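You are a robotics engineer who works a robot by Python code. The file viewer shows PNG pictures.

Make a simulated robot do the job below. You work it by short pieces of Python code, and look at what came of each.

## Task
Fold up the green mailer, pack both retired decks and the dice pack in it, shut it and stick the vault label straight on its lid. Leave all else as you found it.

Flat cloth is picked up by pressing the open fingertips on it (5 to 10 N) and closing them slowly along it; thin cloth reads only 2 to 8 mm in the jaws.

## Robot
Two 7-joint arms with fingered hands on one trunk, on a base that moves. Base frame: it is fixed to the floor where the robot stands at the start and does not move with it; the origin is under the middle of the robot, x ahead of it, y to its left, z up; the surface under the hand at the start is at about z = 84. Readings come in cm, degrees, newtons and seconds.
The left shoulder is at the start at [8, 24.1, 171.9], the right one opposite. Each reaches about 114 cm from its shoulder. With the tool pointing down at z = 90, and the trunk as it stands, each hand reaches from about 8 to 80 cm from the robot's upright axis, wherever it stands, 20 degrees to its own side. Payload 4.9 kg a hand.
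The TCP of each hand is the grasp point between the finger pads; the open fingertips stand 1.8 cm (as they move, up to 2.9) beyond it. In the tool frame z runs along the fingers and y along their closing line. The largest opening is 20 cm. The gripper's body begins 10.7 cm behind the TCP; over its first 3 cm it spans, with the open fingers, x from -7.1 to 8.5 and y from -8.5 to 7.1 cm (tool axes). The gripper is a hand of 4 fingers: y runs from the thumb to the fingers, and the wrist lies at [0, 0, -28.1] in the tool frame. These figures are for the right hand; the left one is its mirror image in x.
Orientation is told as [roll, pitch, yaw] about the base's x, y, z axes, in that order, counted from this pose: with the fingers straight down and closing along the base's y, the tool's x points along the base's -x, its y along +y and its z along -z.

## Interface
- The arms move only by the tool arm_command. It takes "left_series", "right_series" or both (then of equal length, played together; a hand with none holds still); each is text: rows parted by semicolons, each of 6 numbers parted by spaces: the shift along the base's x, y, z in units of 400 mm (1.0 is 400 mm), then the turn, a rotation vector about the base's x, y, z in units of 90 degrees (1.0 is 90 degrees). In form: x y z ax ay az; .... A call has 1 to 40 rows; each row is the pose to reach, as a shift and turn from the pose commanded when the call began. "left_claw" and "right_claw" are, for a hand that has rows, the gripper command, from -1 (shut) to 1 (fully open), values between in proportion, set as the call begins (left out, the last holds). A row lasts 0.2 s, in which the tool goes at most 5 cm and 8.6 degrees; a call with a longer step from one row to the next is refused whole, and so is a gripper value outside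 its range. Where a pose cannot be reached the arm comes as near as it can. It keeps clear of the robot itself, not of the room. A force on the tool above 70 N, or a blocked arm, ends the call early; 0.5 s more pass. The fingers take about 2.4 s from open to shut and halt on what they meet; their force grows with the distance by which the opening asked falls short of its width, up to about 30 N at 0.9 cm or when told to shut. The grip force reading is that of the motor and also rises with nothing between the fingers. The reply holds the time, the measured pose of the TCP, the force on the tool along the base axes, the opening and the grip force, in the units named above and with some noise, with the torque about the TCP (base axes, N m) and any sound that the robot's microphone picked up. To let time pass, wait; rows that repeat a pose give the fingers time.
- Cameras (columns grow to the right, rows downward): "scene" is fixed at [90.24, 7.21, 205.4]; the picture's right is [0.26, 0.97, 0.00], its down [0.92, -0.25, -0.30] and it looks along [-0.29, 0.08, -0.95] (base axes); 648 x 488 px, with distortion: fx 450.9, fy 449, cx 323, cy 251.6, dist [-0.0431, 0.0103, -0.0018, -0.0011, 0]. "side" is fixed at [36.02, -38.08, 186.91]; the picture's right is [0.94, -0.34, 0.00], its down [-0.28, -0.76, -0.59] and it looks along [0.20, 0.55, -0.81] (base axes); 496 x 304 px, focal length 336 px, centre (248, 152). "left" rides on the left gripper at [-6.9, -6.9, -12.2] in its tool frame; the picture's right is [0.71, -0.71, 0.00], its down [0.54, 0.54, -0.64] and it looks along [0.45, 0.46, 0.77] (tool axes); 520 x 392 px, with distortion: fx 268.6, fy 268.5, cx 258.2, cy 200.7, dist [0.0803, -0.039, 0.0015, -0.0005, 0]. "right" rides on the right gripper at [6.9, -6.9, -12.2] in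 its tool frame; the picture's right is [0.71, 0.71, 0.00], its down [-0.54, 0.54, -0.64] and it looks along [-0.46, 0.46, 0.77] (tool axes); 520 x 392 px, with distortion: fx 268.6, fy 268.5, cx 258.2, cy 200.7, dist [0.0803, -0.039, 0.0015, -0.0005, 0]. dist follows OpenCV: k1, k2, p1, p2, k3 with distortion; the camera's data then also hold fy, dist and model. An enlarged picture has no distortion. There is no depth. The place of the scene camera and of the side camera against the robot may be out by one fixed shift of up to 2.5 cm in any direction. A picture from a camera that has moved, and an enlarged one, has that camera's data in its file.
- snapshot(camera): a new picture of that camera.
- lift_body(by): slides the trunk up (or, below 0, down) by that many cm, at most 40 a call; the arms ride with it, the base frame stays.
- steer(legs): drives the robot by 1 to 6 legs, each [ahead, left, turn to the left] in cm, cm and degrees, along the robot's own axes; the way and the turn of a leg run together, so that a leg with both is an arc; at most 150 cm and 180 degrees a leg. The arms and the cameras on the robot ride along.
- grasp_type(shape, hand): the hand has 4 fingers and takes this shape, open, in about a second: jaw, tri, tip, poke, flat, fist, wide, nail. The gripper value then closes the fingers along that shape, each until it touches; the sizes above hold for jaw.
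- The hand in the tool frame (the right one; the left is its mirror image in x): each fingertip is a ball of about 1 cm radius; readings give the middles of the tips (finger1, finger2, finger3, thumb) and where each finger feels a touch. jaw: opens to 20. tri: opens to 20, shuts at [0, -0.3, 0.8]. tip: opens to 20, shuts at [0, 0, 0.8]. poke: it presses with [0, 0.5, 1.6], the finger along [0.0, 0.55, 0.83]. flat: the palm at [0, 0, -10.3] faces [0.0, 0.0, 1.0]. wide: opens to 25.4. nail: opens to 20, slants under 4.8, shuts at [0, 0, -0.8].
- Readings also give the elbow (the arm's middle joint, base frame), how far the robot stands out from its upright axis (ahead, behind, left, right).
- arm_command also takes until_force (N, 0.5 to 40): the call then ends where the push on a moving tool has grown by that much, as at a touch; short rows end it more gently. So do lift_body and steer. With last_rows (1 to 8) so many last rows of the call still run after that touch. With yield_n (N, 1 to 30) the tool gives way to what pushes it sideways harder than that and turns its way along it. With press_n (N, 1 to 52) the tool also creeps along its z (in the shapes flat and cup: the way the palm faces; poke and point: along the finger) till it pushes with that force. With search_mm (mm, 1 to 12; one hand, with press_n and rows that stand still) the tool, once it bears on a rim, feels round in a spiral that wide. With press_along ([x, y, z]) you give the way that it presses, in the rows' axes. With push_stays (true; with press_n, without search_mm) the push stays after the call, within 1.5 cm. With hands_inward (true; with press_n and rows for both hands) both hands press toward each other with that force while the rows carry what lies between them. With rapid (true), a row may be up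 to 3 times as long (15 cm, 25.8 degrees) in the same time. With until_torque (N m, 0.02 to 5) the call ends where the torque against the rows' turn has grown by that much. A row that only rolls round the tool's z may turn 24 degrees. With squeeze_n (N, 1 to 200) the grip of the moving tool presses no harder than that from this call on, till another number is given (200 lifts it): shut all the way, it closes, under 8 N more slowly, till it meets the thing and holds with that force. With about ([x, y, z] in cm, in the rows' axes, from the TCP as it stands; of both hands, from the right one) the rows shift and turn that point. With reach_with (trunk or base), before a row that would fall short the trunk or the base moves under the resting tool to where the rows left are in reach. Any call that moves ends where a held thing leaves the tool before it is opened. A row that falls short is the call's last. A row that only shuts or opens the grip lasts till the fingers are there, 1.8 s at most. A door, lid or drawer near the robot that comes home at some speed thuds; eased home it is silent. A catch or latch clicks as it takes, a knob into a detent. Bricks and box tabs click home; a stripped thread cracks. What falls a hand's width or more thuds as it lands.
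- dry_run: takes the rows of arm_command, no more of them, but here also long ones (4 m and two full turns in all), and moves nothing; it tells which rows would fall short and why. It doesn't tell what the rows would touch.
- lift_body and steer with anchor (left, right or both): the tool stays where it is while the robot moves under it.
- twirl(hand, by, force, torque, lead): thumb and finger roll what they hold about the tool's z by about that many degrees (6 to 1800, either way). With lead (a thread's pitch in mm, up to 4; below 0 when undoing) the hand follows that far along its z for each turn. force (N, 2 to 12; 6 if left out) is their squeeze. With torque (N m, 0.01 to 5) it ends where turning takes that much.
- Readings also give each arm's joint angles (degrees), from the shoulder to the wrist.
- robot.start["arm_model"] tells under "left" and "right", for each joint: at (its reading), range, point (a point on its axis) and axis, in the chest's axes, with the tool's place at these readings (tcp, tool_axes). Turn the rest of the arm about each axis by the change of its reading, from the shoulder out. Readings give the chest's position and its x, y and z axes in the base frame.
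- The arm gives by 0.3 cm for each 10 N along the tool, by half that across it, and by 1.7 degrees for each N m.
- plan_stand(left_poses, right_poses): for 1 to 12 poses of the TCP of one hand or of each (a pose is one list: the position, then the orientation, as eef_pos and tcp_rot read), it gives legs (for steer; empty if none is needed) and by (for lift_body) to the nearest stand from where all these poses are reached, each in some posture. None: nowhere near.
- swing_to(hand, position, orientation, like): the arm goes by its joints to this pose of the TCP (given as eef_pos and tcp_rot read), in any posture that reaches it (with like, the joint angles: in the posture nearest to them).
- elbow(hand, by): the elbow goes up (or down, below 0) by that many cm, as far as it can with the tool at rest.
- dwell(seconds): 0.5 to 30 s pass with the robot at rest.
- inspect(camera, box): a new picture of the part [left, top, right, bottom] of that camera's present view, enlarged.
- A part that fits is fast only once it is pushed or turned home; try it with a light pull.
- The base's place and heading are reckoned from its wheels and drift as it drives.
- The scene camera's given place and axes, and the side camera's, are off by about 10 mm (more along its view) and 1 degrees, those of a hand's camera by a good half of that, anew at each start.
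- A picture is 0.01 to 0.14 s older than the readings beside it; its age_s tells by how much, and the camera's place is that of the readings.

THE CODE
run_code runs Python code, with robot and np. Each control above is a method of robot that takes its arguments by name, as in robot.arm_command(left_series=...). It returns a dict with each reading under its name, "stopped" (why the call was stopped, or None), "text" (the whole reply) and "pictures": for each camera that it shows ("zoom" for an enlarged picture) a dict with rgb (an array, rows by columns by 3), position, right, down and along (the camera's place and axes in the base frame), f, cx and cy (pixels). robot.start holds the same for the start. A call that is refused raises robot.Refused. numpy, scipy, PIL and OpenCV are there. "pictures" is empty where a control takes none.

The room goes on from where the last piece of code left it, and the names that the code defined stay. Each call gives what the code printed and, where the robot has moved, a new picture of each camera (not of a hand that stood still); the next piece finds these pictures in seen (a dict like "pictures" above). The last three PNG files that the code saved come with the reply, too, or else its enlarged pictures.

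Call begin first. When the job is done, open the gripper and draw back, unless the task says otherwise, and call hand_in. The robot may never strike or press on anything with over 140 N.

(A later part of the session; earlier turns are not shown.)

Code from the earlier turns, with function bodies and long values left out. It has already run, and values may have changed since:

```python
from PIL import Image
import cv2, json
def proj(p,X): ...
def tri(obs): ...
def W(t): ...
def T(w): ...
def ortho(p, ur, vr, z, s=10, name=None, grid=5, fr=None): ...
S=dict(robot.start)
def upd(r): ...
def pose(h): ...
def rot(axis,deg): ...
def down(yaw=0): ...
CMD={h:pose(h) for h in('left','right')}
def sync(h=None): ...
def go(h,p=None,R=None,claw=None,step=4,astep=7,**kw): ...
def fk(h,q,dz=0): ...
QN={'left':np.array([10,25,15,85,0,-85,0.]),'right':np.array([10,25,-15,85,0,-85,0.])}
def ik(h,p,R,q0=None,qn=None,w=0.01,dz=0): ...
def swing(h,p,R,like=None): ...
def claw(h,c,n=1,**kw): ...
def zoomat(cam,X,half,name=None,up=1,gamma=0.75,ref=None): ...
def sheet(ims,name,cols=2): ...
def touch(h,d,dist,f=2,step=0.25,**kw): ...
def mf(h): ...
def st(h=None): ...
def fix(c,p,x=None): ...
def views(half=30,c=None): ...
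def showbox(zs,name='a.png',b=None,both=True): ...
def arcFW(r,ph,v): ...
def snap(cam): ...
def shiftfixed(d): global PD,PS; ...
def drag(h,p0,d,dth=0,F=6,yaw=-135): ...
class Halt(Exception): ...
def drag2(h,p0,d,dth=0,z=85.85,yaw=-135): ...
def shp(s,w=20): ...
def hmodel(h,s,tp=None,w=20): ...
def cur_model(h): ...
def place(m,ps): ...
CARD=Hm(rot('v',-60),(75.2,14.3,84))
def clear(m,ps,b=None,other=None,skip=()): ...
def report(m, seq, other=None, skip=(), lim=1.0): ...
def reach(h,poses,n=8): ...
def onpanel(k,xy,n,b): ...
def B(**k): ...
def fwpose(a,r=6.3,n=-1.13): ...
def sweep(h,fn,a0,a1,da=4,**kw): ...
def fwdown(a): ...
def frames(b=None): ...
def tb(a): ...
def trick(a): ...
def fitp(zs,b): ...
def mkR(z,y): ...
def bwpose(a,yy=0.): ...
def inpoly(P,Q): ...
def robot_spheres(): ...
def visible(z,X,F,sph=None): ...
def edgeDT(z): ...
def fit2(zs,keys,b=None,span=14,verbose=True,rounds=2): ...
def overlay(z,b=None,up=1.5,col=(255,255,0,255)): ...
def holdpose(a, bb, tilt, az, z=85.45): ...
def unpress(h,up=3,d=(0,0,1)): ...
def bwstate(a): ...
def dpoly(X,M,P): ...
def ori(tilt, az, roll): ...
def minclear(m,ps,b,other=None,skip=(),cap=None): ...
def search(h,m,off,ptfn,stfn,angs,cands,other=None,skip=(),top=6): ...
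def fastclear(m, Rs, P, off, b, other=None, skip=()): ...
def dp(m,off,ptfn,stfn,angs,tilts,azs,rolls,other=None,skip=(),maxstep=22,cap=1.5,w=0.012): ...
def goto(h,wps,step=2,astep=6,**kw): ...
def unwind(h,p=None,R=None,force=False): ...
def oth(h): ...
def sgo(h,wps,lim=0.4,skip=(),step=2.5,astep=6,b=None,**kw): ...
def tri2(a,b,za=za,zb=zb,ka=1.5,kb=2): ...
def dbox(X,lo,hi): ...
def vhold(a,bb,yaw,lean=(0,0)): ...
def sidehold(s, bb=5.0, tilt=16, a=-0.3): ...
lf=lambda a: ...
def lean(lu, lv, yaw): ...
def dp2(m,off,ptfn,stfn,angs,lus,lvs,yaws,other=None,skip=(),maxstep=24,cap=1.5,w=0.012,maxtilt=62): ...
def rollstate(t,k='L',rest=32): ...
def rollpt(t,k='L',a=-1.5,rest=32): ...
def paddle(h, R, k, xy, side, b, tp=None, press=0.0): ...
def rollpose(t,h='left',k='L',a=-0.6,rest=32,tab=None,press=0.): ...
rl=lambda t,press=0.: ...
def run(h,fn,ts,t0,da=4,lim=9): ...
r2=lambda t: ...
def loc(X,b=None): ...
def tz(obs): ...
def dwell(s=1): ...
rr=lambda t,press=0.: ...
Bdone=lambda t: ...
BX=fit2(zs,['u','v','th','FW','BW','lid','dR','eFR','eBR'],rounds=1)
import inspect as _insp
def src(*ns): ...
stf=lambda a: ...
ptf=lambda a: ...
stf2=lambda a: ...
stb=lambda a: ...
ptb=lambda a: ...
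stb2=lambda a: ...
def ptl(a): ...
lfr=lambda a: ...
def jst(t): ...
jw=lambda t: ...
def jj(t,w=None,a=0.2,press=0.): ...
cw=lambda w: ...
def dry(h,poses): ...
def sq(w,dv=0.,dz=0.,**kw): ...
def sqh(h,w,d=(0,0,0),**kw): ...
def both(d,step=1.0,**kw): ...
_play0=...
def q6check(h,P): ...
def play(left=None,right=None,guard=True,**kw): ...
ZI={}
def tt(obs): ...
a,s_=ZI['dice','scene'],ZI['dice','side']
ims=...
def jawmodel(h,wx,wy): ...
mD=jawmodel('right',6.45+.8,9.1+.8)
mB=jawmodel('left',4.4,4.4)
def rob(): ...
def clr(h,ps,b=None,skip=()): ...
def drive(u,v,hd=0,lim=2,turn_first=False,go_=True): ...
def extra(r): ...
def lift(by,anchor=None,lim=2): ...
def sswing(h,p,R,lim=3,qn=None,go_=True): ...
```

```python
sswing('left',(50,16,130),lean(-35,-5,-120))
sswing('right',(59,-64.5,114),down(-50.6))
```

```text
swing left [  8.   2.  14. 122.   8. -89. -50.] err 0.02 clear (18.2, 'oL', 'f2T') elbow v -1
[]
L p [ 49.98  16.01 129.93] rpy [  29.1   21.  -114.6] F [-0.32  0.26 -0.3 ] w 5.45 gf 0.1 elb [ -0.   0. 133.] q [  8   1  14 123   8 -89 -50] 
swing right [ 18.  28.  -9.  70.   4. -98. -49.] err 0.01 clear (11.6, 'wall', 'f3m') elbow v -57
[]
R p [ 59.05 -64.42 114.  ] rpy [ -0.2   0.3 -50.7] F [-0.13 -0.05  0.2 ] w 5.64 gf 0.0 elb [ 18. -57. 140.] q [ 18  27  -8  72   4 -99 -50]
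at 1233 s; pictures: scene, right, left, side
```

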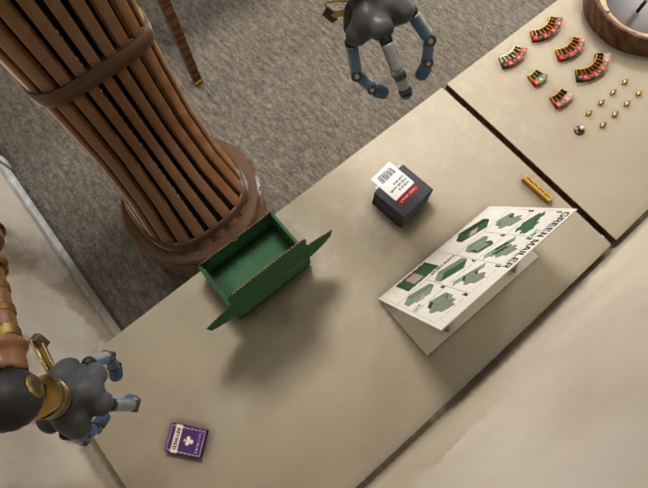

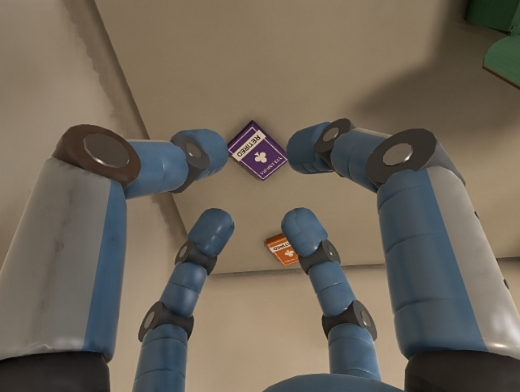

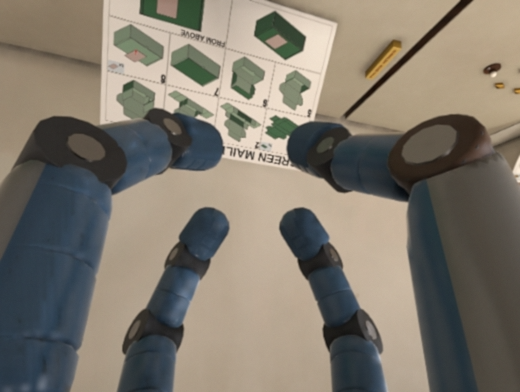

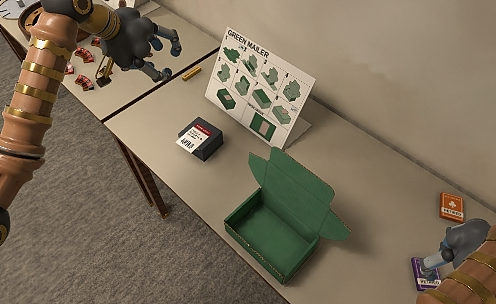

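```python
go('left',np.array([50,16,122.]),lean(-22,0,-130),step=2.5)
L=snap('left'); print(CARD)
def cardview(p,xr,yr,s=25):
    xs=np.arange(xr[1],xr[0],-1/s); ys=np.arange(yr[1],yr[0],-1/s); Y,X=np.meshgrid(ys,xs)
    P=np.stack([X,Y,0*X],-1)@CARD[:3,:3].T+CARD[:3,3]
    uv=np.nan_to_num(proj(p,W(P)),nan=-100).astype(np.float32)
    return Image.fromarray(cv2.remap(np.asarray(p['rgb']).astype(np.uint8),uv[...,0],uv[...,1],cv2.INTER_CUBIC))
C=lambda x,y:CARD[:3,:3]@[x,y,0]+CARD[:3,3]
z=fix('left',zoomat('left',C(5,0),13,ref=L))
cardview(z,(-2,14),(-23,23),24).save('a.png')
```

```text
>> stops so far: 1
[[ 0.5   0.   -0.87 75.2 ]
 [ 0.    1.    0.   14.3 ]
 [ 0.87  0.    0.5  84.  ]
 [ 0.    0.    0.    1.  ]]
at 1234 s; pictures: scene, left, side, a.png
```

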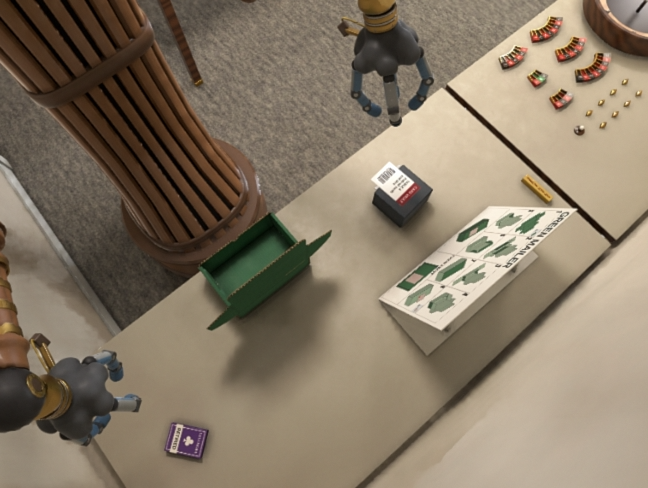

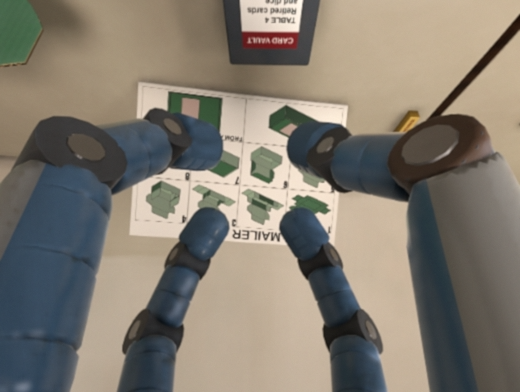

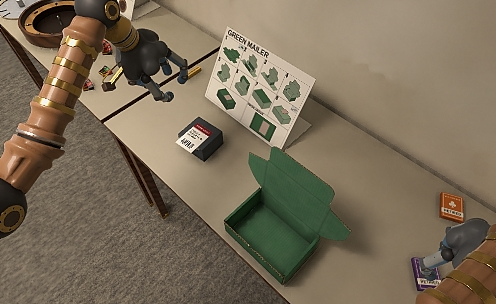

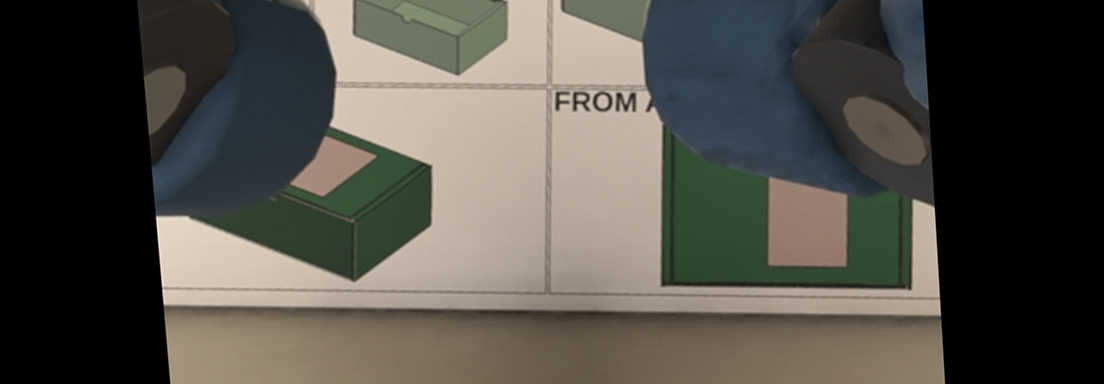

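```python
claw('left',1,n=3)
L=snap('left')
z1=fix('left',zoomat('left',C(4.5,-10.5),6.5,ref=L)); z2=fix('left',zoomat('left',C(4.5,10.5),6.5,ref=L))
z3=fix('left',zoomat('left',C(13,-10.5),8,ref=L)); z4=fix('left',zoomat('left',C(13,10.5),8,ref=L))
sheet([cardview(z2,(0,10),(2,19),38),cardview(z1,(0,10),(-19,-2),38),cardview(z4,(9,19),(0,21),31),cardview(z3,(9,19),(-21,0),31)],'a.png',2)
claw('left',cw(5.5),n=3)
```

```text
>> stops so far: 1
  >> stops so far: 1
at 1241 s; pictures: scene, side, a.png
```

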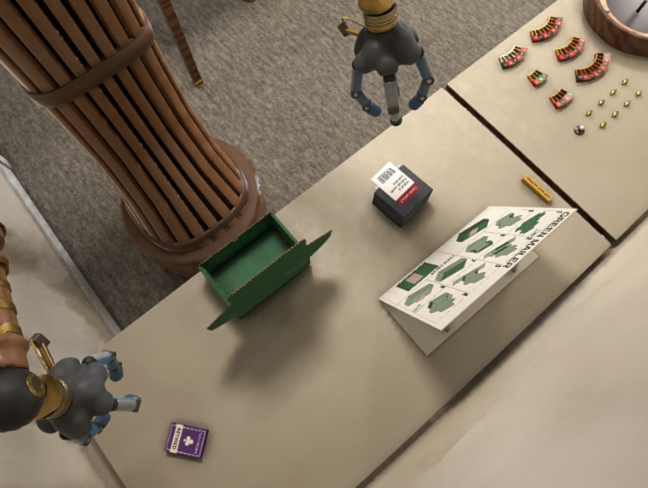

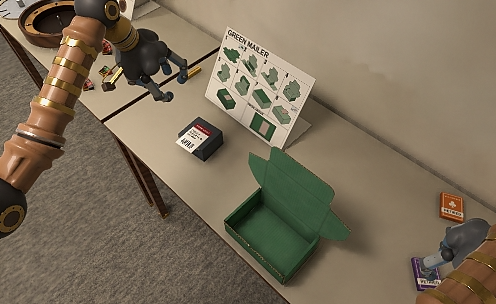

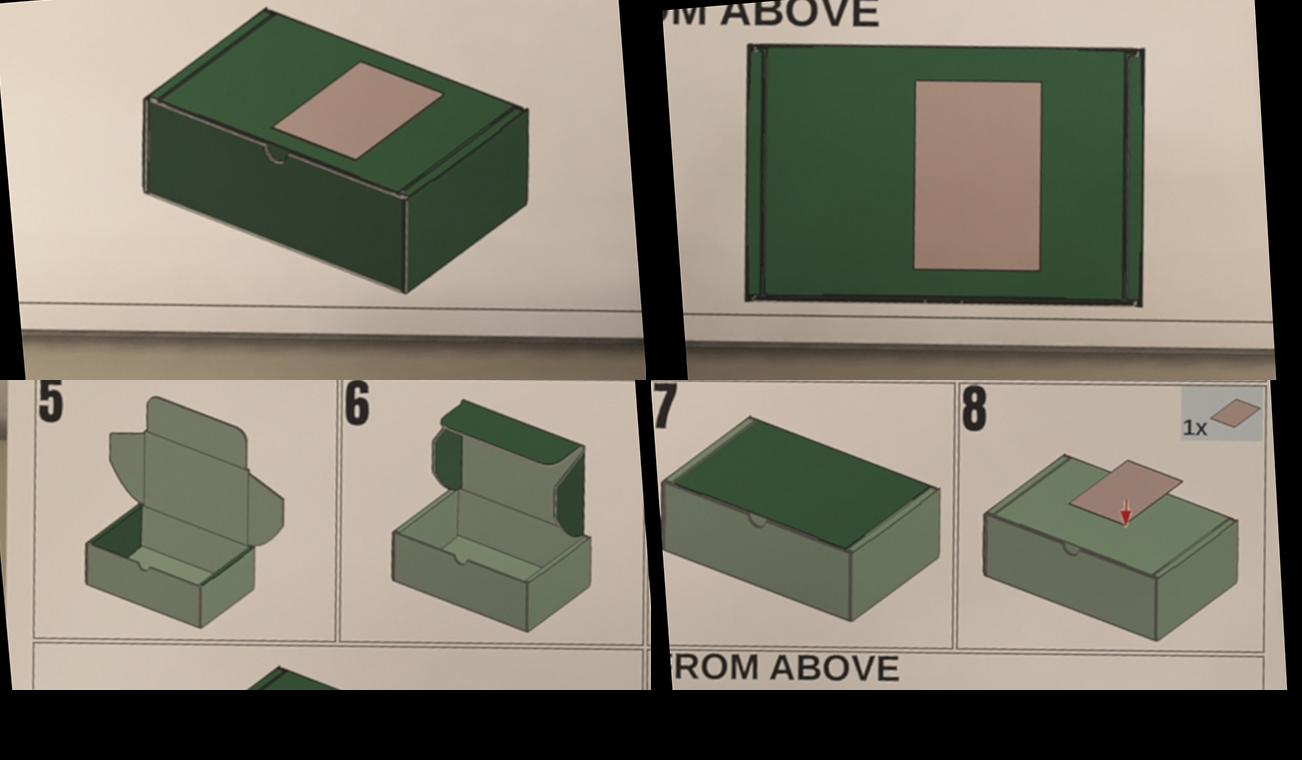

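```python
s_=_insp.getsource(_play0).replace("'stands out','chest ')","'stands out','chest ','stops so far')").replace('def play(','def _play0(')
exec(s_,globals())
go('left',np.array([50,16,130.]),lean(-35,-5,-120),step=2.5)
drive(0,-25.5,0)
lift(-14)
claw('right',cw(12.5),n=3)
PUR=dict(u=71.5,v=-65.35,th=39.4)
go('right',np.array([71.5,-65.35,95.]),down(-50.6),step=2)
st()
R_=snap('right')
ortho(R_,(63,80),(-74,-57),85.8,36,name='a.png',grid=2)
```

```text
drive clearance (11.5, 'wall', 'f3m', 'right') [[13.3, 0.0, 0.0]]
at [  0.07 -25.95   0.  ] []
chest 164.18 []
L p [ 63.18  15.92 116.16] rpy [  29.1   20.9 -114.4] F [-0.19  0.31  0.7 ] w 5.61 gf 0.1 elb [ 13.  -0. 120.] q [ 10   1  12 123   8 -90 -49] 
R p [ 71.38 -65.35  94.92] rpy [ -0.2   0.1 -50.6] F [-0.08 -0.18  0.6 ] w 12.43 gf 0.1 elb [ 31. -57. 126.] q [ 18  26  -8  66   3 -92 -51]
at 1250 s; pictures: scene, right, left, side, a.png
```

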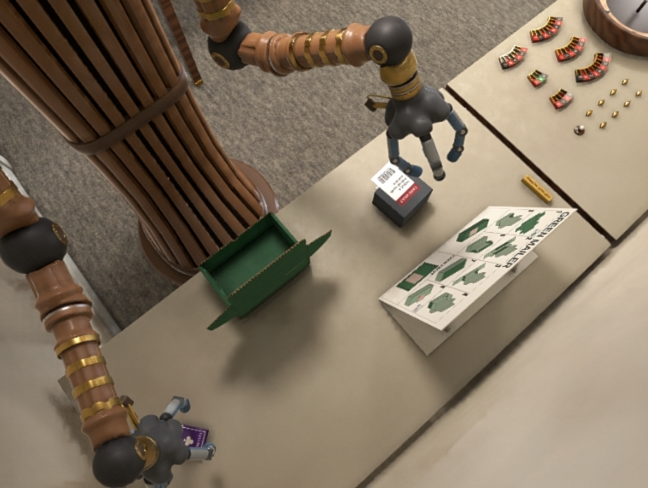

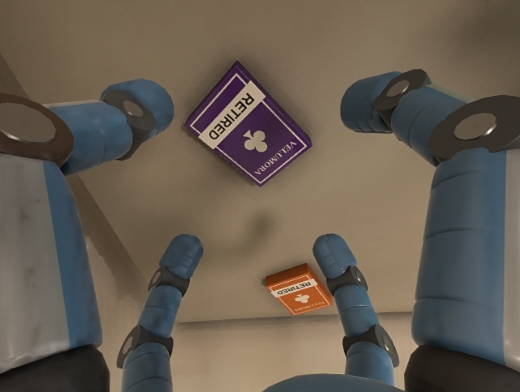

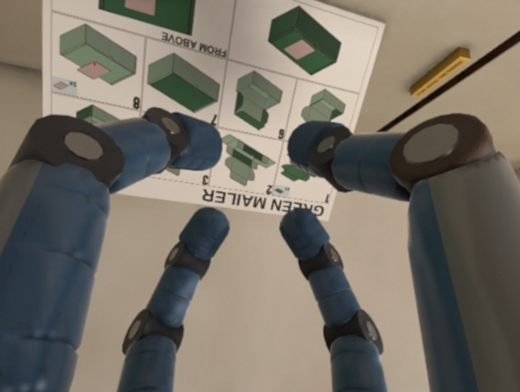

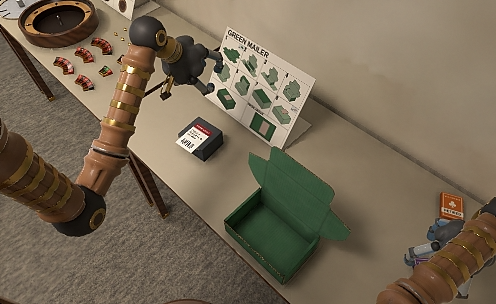

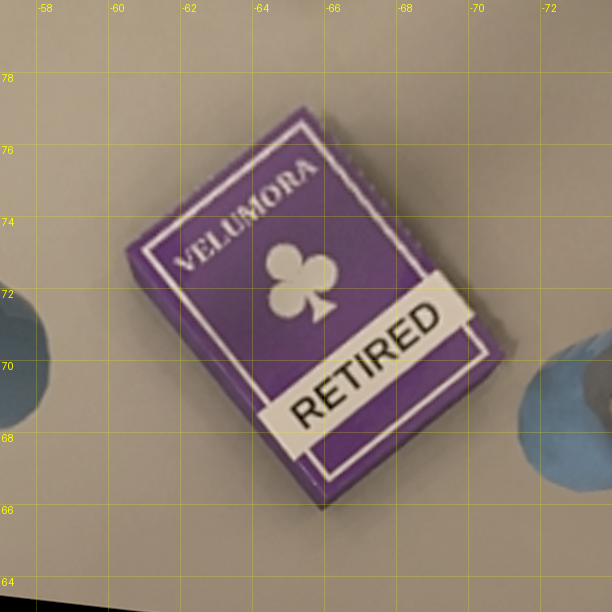

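```python
claw('right',cw(11.5),n=2)
go('right',np.array([71.72,-65.75,88.]),step=2)
go('right',np.array([71.72,-65.75,86.0]),step=0.5,until_force=3); dwell(.6); st('right')
claw('right',cw(4.5),n=8,squeeze_n=14); dwell(.8); st('right'); print(S['right_fingertips'])
p,R=CMD['right']; go('right',p+[0,0,3],step=0.8); dwell(1); st('right')
```

```text
>> stops so far: 1
R p [ 71.67 -65.87  85.91] rpy [ -0.1   0.1 -50.7] F [-0.07 -0.02  0.2 ] w 11.54 gf 0.0 elb [ 33. -57. 127.] q [ 18  30  -8  48   4 -77 -52] 
  >> stops so far: 1
R p [ 71.67 -65.87  85.88] rpy [ -0.1   0.1 -50.7] F [-0.09  0.07  0.17] w 8.05 gf 13.5 elb [ 33. -57. 127.] q [ 18  30  -8  48   4 -77 -52] {'f1': [69.62, -63.33, 85.18], 'f2': [75.08, -63.01, 85.12], 'f3': [73.81, -68.46, 85.19], 'th': [68.0, -68.75, 85.09]}
[[3.87, -0.08, 0.7], [-0.05, 5.21, 0.73], [-4.08, 0.0, 0.66], [0.01, -5.42, 0.82]]
  >> stops so far: 1
R p [ 71.67 -65.77  88.91] rpy [ -0.1   0.1 -50.7] F [ 0.4  -0.07 -1.09] w 8.05 gf 13.5 elb [ 32. -57. 126.] q [ 18  28  -8  54   4 -82 -51] {'f1': [69.66, -63.28, 88.22], 'f2': [75.17, -62.93, 88.13], 'f3': [73.83, -68.41, 88.18], 'th': [68.05, -68.69, 88.13]}
at 1259 s; pictures: scene, right, side
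```

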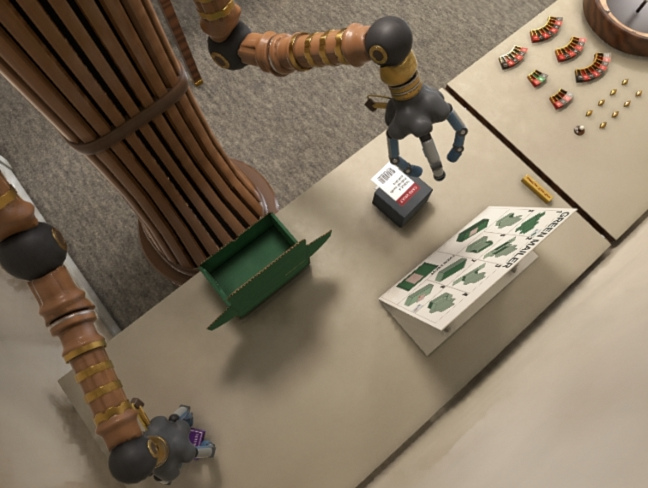

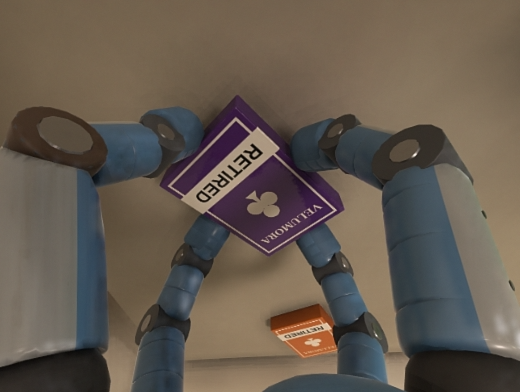

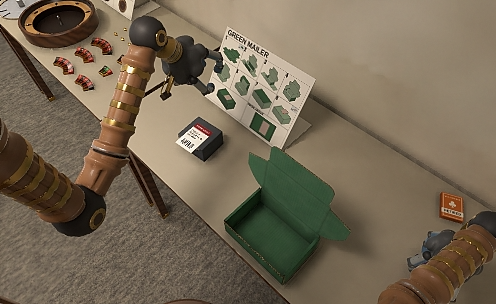

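```python
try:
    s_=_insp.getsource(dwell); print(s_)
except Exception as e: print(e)
go('right',np.array([71.7,-65.75,98.5]),down(-45.6),step=1.5)
c=rob(); p=CMD['right'][0]
drive(c[0]+46.0-p[0],c[1],0)
c=rob(); p=CMD['right'][0]
drive(c[0],c[1]+(-28.8)-p[1],0)
st()
R_=snap('right'); zs=views(24)
b1=fit2(zs,['u','v','th']); b2=fit2([R_],['u','v','th'])
showbox([R_],b=b2)
```

```text
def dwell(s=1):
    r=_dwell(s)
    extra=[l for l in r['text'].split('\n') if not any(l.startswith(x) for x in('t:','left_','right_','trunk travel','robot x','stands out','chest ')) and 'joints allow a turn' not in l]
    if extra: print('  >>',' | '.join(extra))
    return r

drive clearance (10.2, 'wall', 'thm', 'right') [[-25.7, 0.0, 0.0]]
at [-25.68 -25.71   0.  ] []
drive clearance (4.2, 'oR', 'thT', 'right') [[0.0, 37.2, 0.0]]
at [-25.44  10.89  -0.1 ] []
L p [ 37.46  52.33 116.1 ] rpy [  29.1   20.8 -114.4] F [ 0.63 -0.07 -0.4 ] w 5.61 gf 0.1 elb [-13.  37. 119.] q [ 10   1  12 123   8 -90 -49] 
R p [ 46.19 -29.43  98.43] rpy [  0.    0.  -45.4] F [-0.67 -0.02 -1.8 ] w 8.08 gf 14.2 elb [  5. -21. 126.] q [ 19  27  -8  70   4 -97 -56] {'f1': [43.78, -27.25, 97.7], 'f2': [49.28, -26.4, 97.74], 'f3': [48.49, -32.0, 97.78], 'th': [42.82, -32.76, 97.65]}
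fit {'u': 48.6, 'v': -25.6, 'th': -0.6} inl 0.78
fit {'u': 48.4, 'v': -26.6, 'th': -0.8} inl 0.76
at 1266 s; pictures: scene, right, left, side, a.png
```

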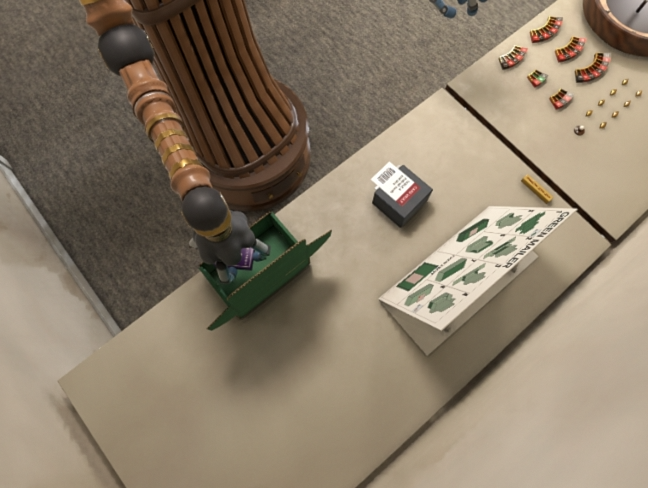

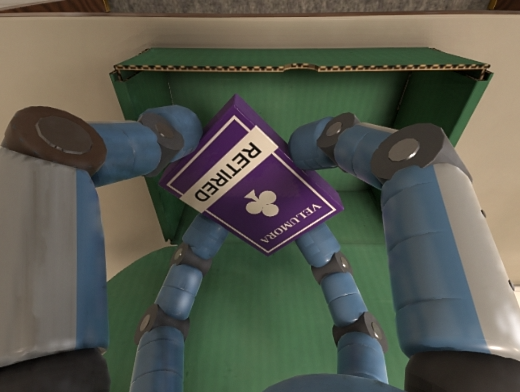

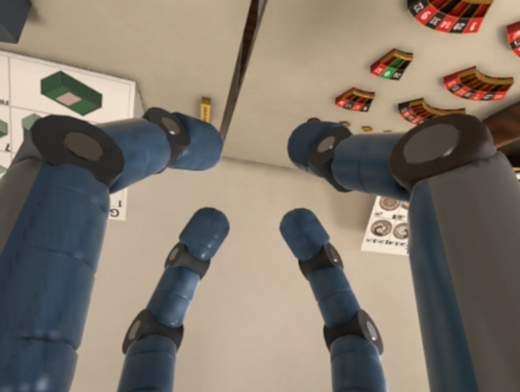

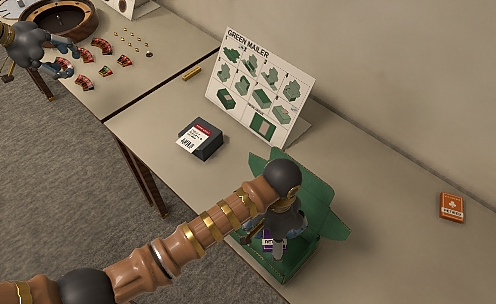

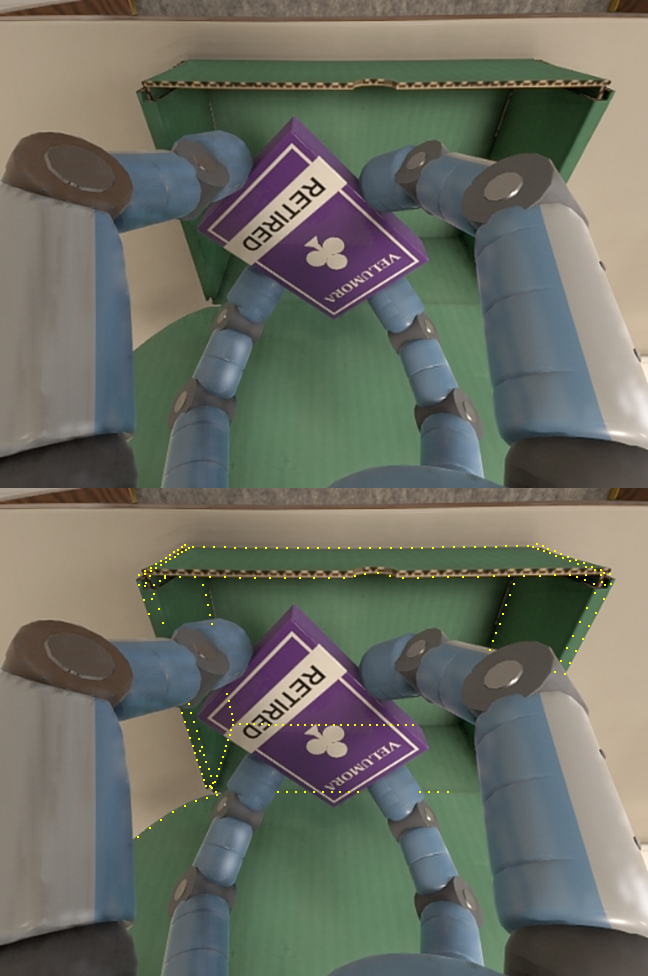

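```python
exec(_insp.getsource(dwell).replace("'stands out','chest ')","'stands out','chest ','stops so far')"),globals())
OFF=np.zeros(3)
def recal(cams,keys=('u','v','th'),show_=True):
    global OFF
    hs=[snap(h) for h in cams]; zs=views(24)
    b1=fit2(zs,list(keys)); b2=fit2(hs,['u','v','th'],b1,rounds=3)
    d=np.array([b2['u']-b1['u'],b2['v']-b1['v'],0]); shiftfixed(d); OFF=OFF+d
    BX.update(b1); BX.update(u=b2['u'],v=b2['v'],th=(b1['th']+b2['th'])/2); print('drift',d.round(2),'total',OFF.round(2))
    if show_: showbox(hs,b=BX,both=False)
recal(['right'])
P=onpanel('base',(0.25,-3.3),0,BX); Rp=down(-45+BX['th'])
sgo('right',[(np.r_[P[:2],97.5],Rp),(np.r_[P[:2],87.2],Rp)],lim=0.4,step=1.5)
dwell(.6); st('right')
touch('right',(0,0,-1),1.3,f=1.5,step=0.2); dwell(.6); st('right')
```

```text
fit {'u': 48.6, 'v': -25.6, 'th': -0.6} inl 0.75
fit {'u': 48.4, 'v': -26.6, 'th': -0.8} inl 0.77
drift [-0.18 -0.94  0.  ] total [-0.18 -0.94  0.  ]
R p [ 48.55 -29.45  87.18] rpy [ -0.1  -0.1 -45.4] F [-0.09 -0.47 -0.93] w 8.08 gf 13.9 elb [ 10. -21. 129.] q [ 18  34  -8  42   5 -76 -56] {'f1': [46.22, -27.36, 86.42], 'f2': [51.74, -26.37, 86.47], 'f3': [50.69, -31.96, 86.5], 'th': [45.19, -32.77, 86.41]}
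  >> stopped in row 7 (right hand): the force on the tool changed by as much as was asked; the commanded pose now lies on the row's line, as far along as the tool got
R p [ 48.64 -29.69  86.31] rpy [ -0.1   0.  -45.4] F [ 0.08  0.16 -0.78] w 8.1 gf 13.8 elb [ 11. -22. 130.] q [ 17  35  -8  39   5 -74 -56] {'f1': [46.23, -27.5, 85.52], 'f2': [51.89, -26.61, 85.6], 'f3': [50.86, -32.27, 85.58], 'th': [45.26, -33.02, 85.46]}
at 1271 s; pictures: scene, right, side, a.png
```

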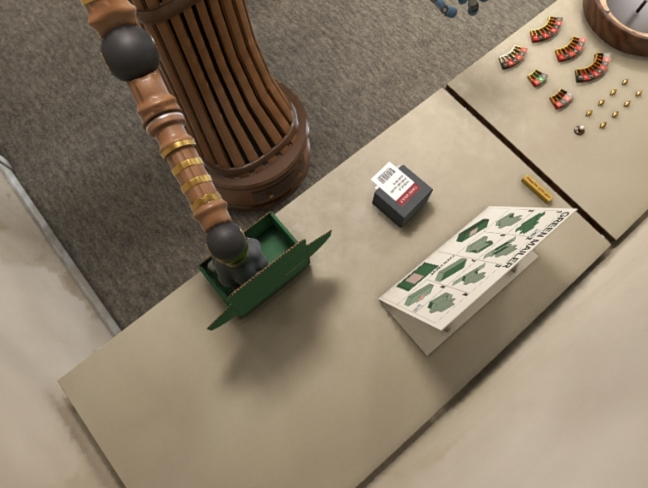

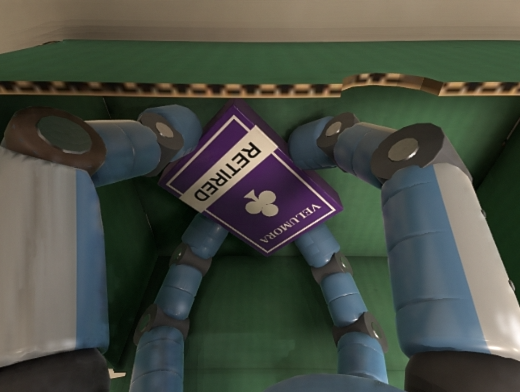

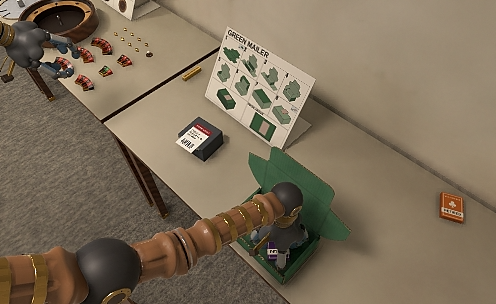

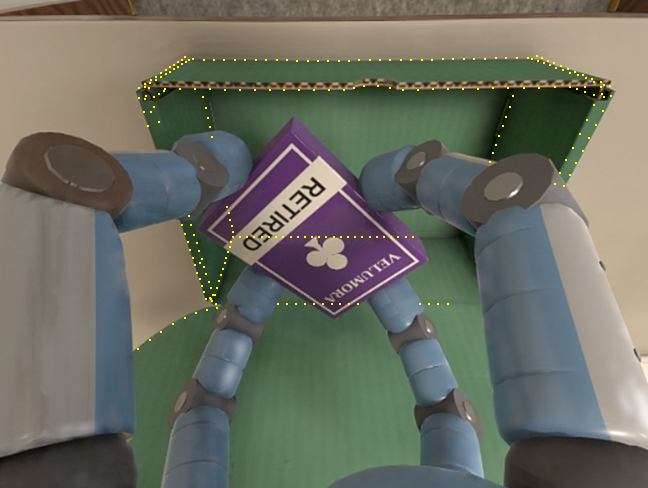

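```python
p,R=CMD['right']; go('right',p+[0,0,-0.1],step=0.2); dwell(.5); print(mf('right'))
claw('right',cw(9.6),n=4); dwell(.5); st('right')
p,R=CMD['right']; go('right',p+[0,0,3],step=0.7); go('right',p+[0,0,11],step=1.5); go('right',np.array([45.5,p[1],99.]),step=1.5)
st('right')
R_=snap('right'); b2=fit2([R_],['u','v','th']); ortho(R_,(40,57),(-40,-13),86.05,24,name='a.png',grid=2)
```

```text
[ 0.77 -0.44  2.58]
R p [ 48.59 -29.64  86.25] rpy [  0.    0.  -45.9] F [ 0.26 -0.29  4.29] w 9.61 gf 0.0 elb [ 10. -21. 130.] q [ 17  35  -8  39   5 -74 -56] {'f1': [44.53, -25.55, 84.26], 'f3': [52.59, -33.83, 84.24]}
R p [ 45.29 -29.57  98.99] rpy [  0.    0.  -45.8] F [-0.45  0.21  0.  ] w 9.54 gf 0.1 elb [  4. -21. 126.] q [ 20  26  -8  73   3 -98 -56] 
fit {'u': 48.4, 'v': -26.7, 'th': -0.8} inl 0.89
at 1279 s; pictures: scene, right, side, a.png
```

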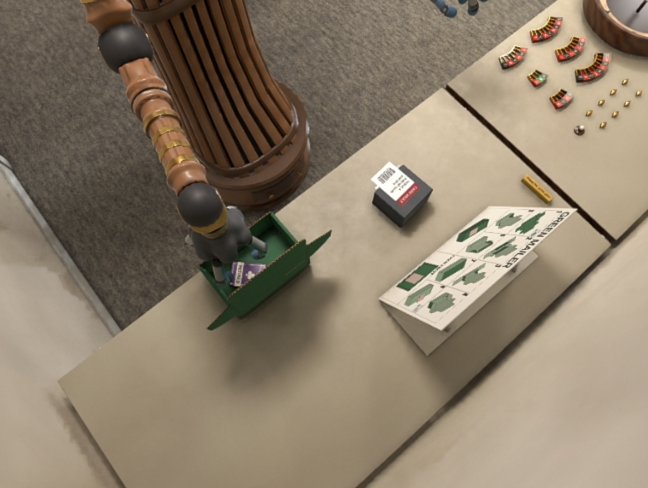

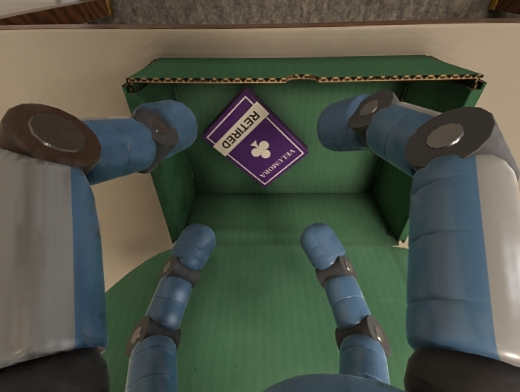

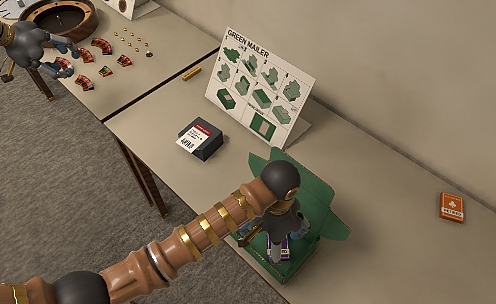

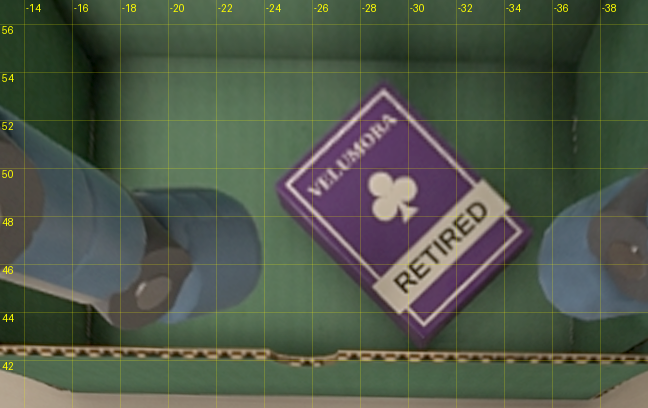

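```python
c=rob(); drive(c[0],-27.0,0)
go('right',CMD['right'][0]+[3,3,0],down(-60),step=2)
r=upd(robot.steer(legs=[[0,0,25]],anchor='right')); sync(); print(r['stopped'],extra(r),rob()); st()
c=rob(); tgt=np.array([96.7,-62.3,99.])-[10-c[0],-27-c[1],0]; print(tgt)
sgo('right',[(tgt-[1,0,0],down(-65.7))],step=2); st('right')
drive(10,-27,25,lim=0.5)
st()
```

```text
drive clearance (4.7, 'oR', 'f3T', 'right') [[0.0, -37.9, 0.0]]
at [-25.03 -26.39  -0.2 ] []
None [] [-25.73 -26.45  25.6 ]
L p [ 13.89  38.1  116.17] rpy [ 29.2  20.8 -89.1] F [ 0.33 -0.71 -0.5 ] w 5.61 gf 0.2 elb [-25.   2. 120.] q [ 10   1  12 123   8 -89 -49] 
R p [ 48.53 -63.59  98.79] rpy [  0.    0.1 -59.6] F [ 0.46 -0.43 -0.4 ] w 9.53 gf 0.0 elb [  9. -50. 123.] q [  39   18    6   83   -2 -101  -50] 
[ 60.97 -61.75  99.  ]
R p [ 60.19 -61.55  99.32] rpy [ -0.2   0.1 -65.4] F [ 0.18  0.14 -0.5 ] w 9.53 gf 0.0 elb [ 20. -51. 129.] q [ 36  34   6  60  -3 -94 -40] 
drive clearance (1.2000000000000002, 'wall', 'f2m', 'right') [[32.0, -15.9, 0.0], [0.0, 0.0, -0.6]]
at [ 10.71 -26.48  25.1 ] []
L p [ 50.27  37.53 116.18] rpy [ 29.   20.8 -89.3] F [-0.02 -0.98  0.4 ] w 5.61 gf 0.1 elb [ 11.   2. 120.] q [ 10   1  12 123   8 -89 -49] 
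R p [ 95.86 -62.3   99.31] rpy [ -0.3   0.3 -65.6] F [-0.27  0.13 -0.8 ] w 9.53 gf 0.0 elb [ 56. -51. 129.] q [ 36  34   6  60  -3 -94 -40]
at 1292 s; pictures: scene, right, left, side
```

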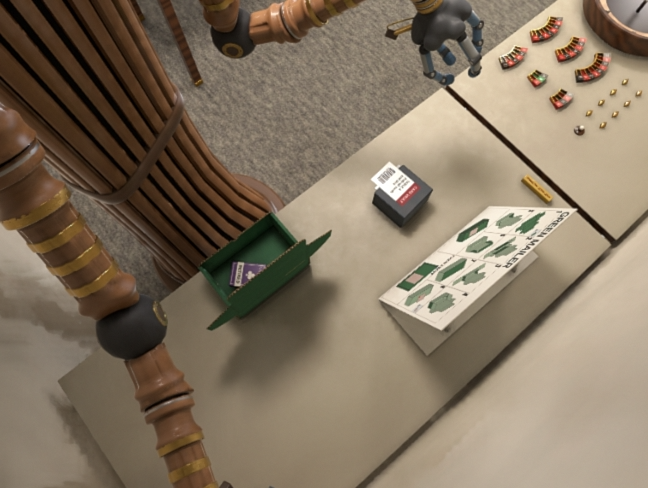

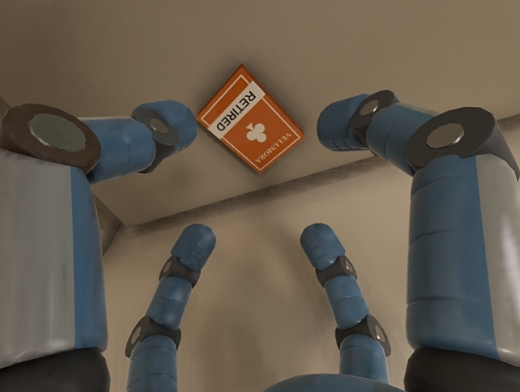

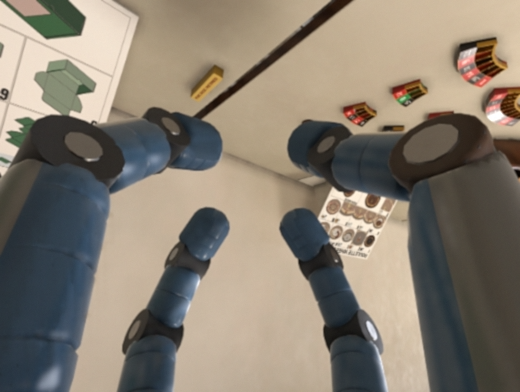

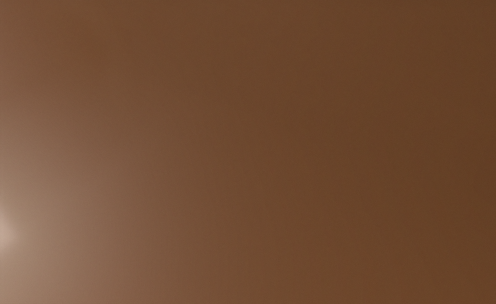

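```python
lift(-6,lim=0.3)
claw('right',cw(11.0),n=2)
R_=snap('right'); ortho(R_,(89,109),(-71,-54),85.7,32,name='a.png',grid=2); st('right')
```

```text
chest 158.23 []
R p [ 95.87 -62.24  93.29] rpy [ -0.3   0.3 -65.6] F [ 0.08 -0.16 -0.24] w 10.89 gf 0.0 elb [ 56. -51. 123.] q [ 36  34   6  60  -3 -94 -40]
at 1295 s; pictures: scene, right, left, side, a.png
```

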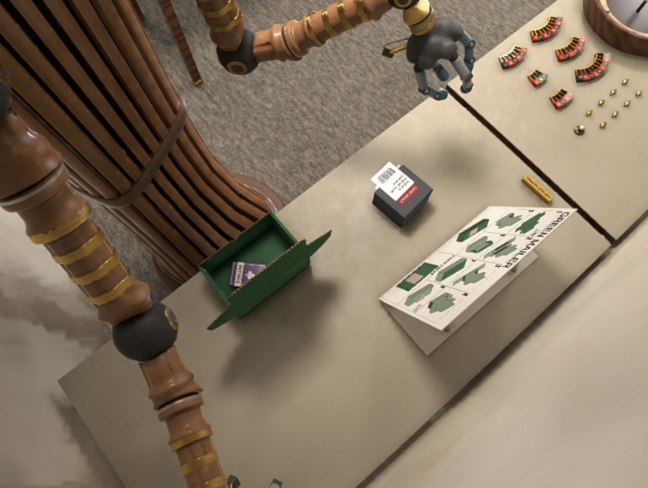

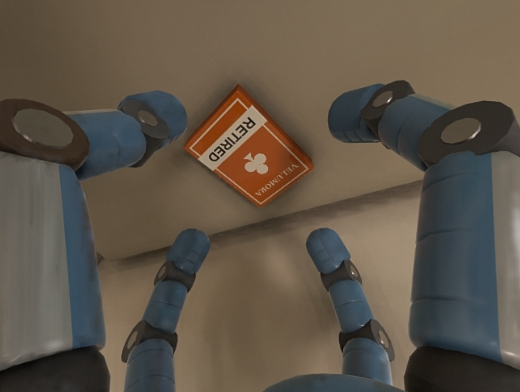

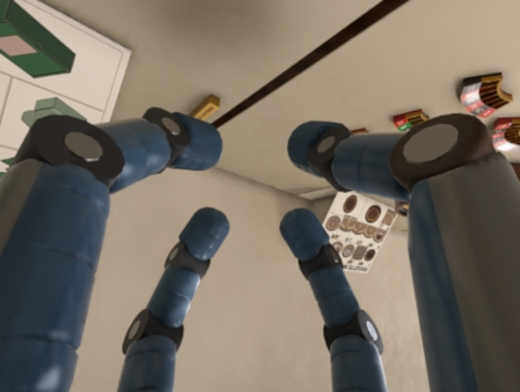

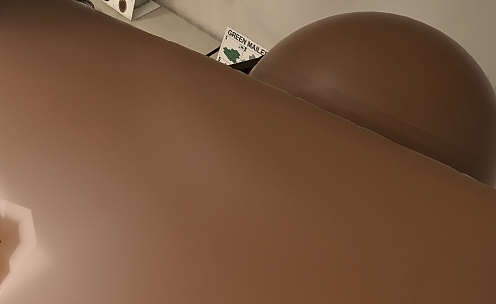

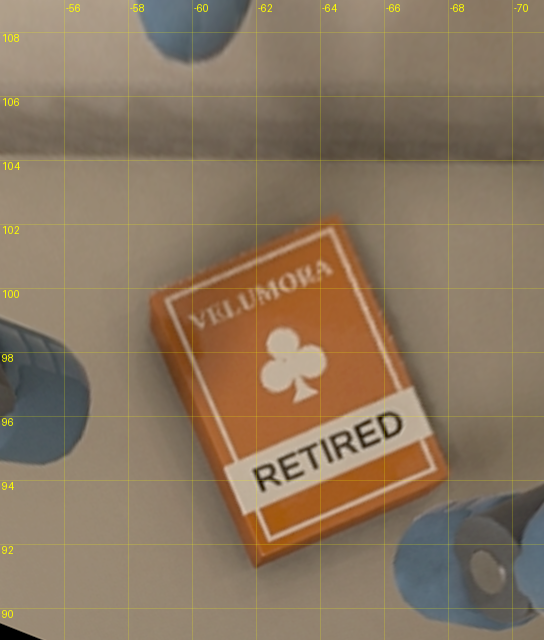

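```python
claw('right',cw(10.6),n=2)
Ro=down(-66.4)
if dry('right',[(np.array([97.05,-63.38,z]),Ro) for z in(92,89,87,85.9)]):
    go('right',np.array([97.05,-63.38,89.]),Ro,step=1,until_force=3); dwell(.5); st('right')
    go('right',np.array([97.05,-63.38,86.05]),Ro,step=0.5,until_force=3); dwell(.6); st('right')
    if pose('right')[0][2]<86.4:
        claw('right',cw(4.5),n=8,squeeze_n=14); dwell(.8); st('right'); print(S['right_fingertips'])
        p,R=CMD['right']; go('right',p+[-0.3,0,3],step=0.8); dwell(1); st('right')
```

```text
R p [ 97.09 -63.43  89.  ] rpy [ -0.2  -0.1 -66.2] F [-0.41  0.43  0.29] w 10.63 gf 0.0 elb [ 57. -52. 125.] q [ 37  37   6  48  -4 -85 -40] 
R p [ 97.04 -63.5   86.09] rpy [ -0.2  -0.1 -66.2] F [-0.11 -0.08  0.13] w 10.64 gf 0.1 elb [ 58. -52. 126.] q [ 38  39   6  41  -4 -80 -40] 
R p [ 97.04 -63.5   86.07] rpy [ -0.2  -0.1 -66.2] F [-0.23  0.16  0.1 ] w 7.9 gf 13.9 elb [ 58. -52. 126.] q [ 38  39   6  41  -4 -80 -40] {'f1': [95.64, -60.44, 85.34], 'f2': [101.38, -61.66, 85.3], 'f3': [98.37, -66.33, 85.31], 'th': [92.92, -65.33, 85.23]}
[[4.05, 0.04, 0.72], [0.06, 5.3, 0.78], [-3.89, 0.07, 0.8], [0.01, -5.17, 0.69]]
R p [ 96.69 -63.53  89.03] rpy [ -0.2  -0.1 -66.2] F [ 0.06 -0.02 -0.72] w 7.89 gf 14.0 elb [ 57. -52. 124.] q [ 37  36   6  50  -4 -86 -40] {'f1': [95.33, -60.46, 88.22], 'f2': [100.98, -61.6, 88.24], 'f3': [98.03, -66.42, 88.22], 'th': [92.57, -65.32, 88.25]}
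at 1306 s; pictures: scene, right, side
```

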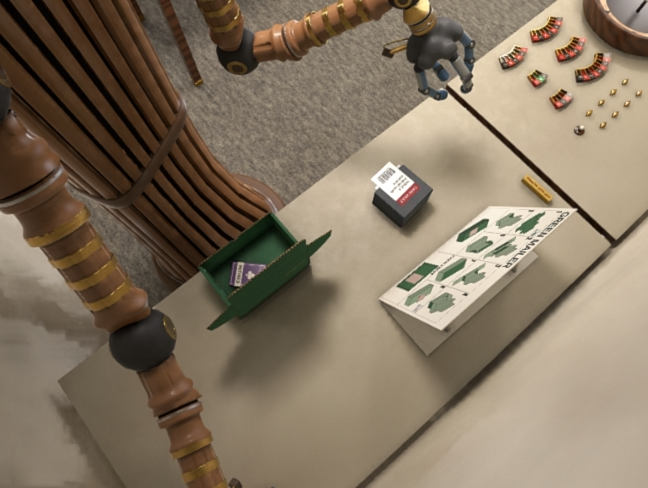

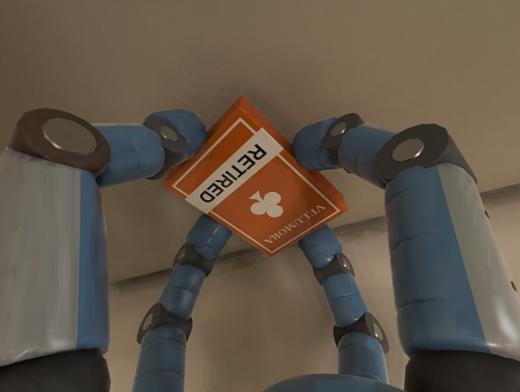

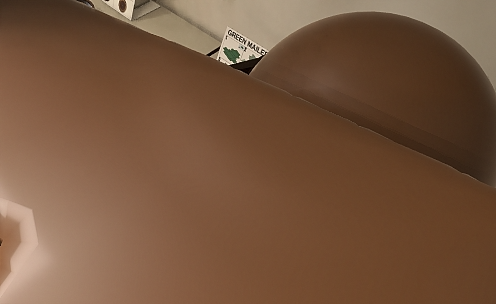

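```python
go('right',np.array([95,-63.3,93.]),step=1.5)
drive(-25.4,-27,25,lim=0.5)
lift(6)
sgo('right',[(np.array([47.5,-63.5,98.5]),down(-55))],step=2); st('right')
r=upd(robot.steer(legs=[[0,0,-25]],anchor='right')); sync(); print(r['stopped'],extra(r),rob()); st()
p=CMD['right'][0]; go('right',np.array([45.7,p[1],98.8]),down(-45.7),step=2)
c=rob(); drive(c[0],c[1]+(-30.8)-p[1],c[2])
recal(['right']); st()
```

```text
drive clearance (2.3, 'wall', 'f2m', 'right') [[-32.9, 14.8, 0.0]]
at [-24.75 -27.36  24.7 ] []
chest 164.11 []
R p [ 47.58 -63.4   98.59] rpy [  0.3   0.1 -55.2] F [ 0.04  0.31 -0.7 ] w 7.9 gf 13.7 elb [  8. -50. 123.] q [  39   16    5   85   -1 -102  -54] {'f1': [45.8, -60.6, 97.87], 'f2': [51.46, -60.7, 97.79], 'f3': [49.58, -66.08, 97.76], 'th': [43.94, -66.02, 97.91]}
None [] [-25.02 -26.95   0.1 ]
L p [ 37.83  14.6  116.02] rpy [  29.2   20.9 -114.3] F [ 0.17  0.36 -0.1 ] w 5.61 gf 0.1 elb [-13.  -1. 120.] q [ 11   1  11 123   8 -89 -49] 
R p [ 47.99 -62.83  98.53] rpy [  0.   -0.4 -54.2] F [ 0.04  0.09 -1.6 ] w 7.91 gf 14.1 elb [  6. -57. 126.] q [ 15  27  -7  70   3 -96 -44] {'f1': [46.08, -60.02, 97.68], 'f2': [51.91, -60.09, 97.78], 'f3': [49.94, -65.38, 97.76], 'th': [44.35, -65.44, 97.8]}
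drive clearance (4.4, 'oR', 'f3T', 'right') [[0.1, 32.0, 0.0]]
at [-25.17   3.66   0.2 ] []
fit {'u': 48.4, 'v': -26.6, 'th': -0.5} inl 0.75
fit {'u': 48.8, 'v': -26.6, 'th': -1.0} inl 0.65
drift [ 0.36 -0.02  0.  ] total [ 0.18 -0.96  0.  ]
L p [ 37.9   45.29 116.16] rpy [  29.2   20.9 -114.4] F [ 0.27 -0.13  0.6 ] w 5.61 gf 0.1 elb [-13.  30. 119.] q [ 11   1  11 123   8 -89 -49] 
R p [ 45.71 -32.16  98.7 ] rpy [  0.    0.2 -46.2] F [-0.58 -0.06 -2.2 ] w 7.9 gf 13.9 elb [  4. -26. 125.] q [ 16  24  -8  75   4 -98 -52] {'f1': [43.47, -29.78, 97.93], 'f2': [49.0, -28.93, 97.85], 'f3': [48.06, -34.48, 97.88], 'th': [42.45, -35.26, 97.92]}
at 1321 s; pictures: scene, right, left, side, a.png
```

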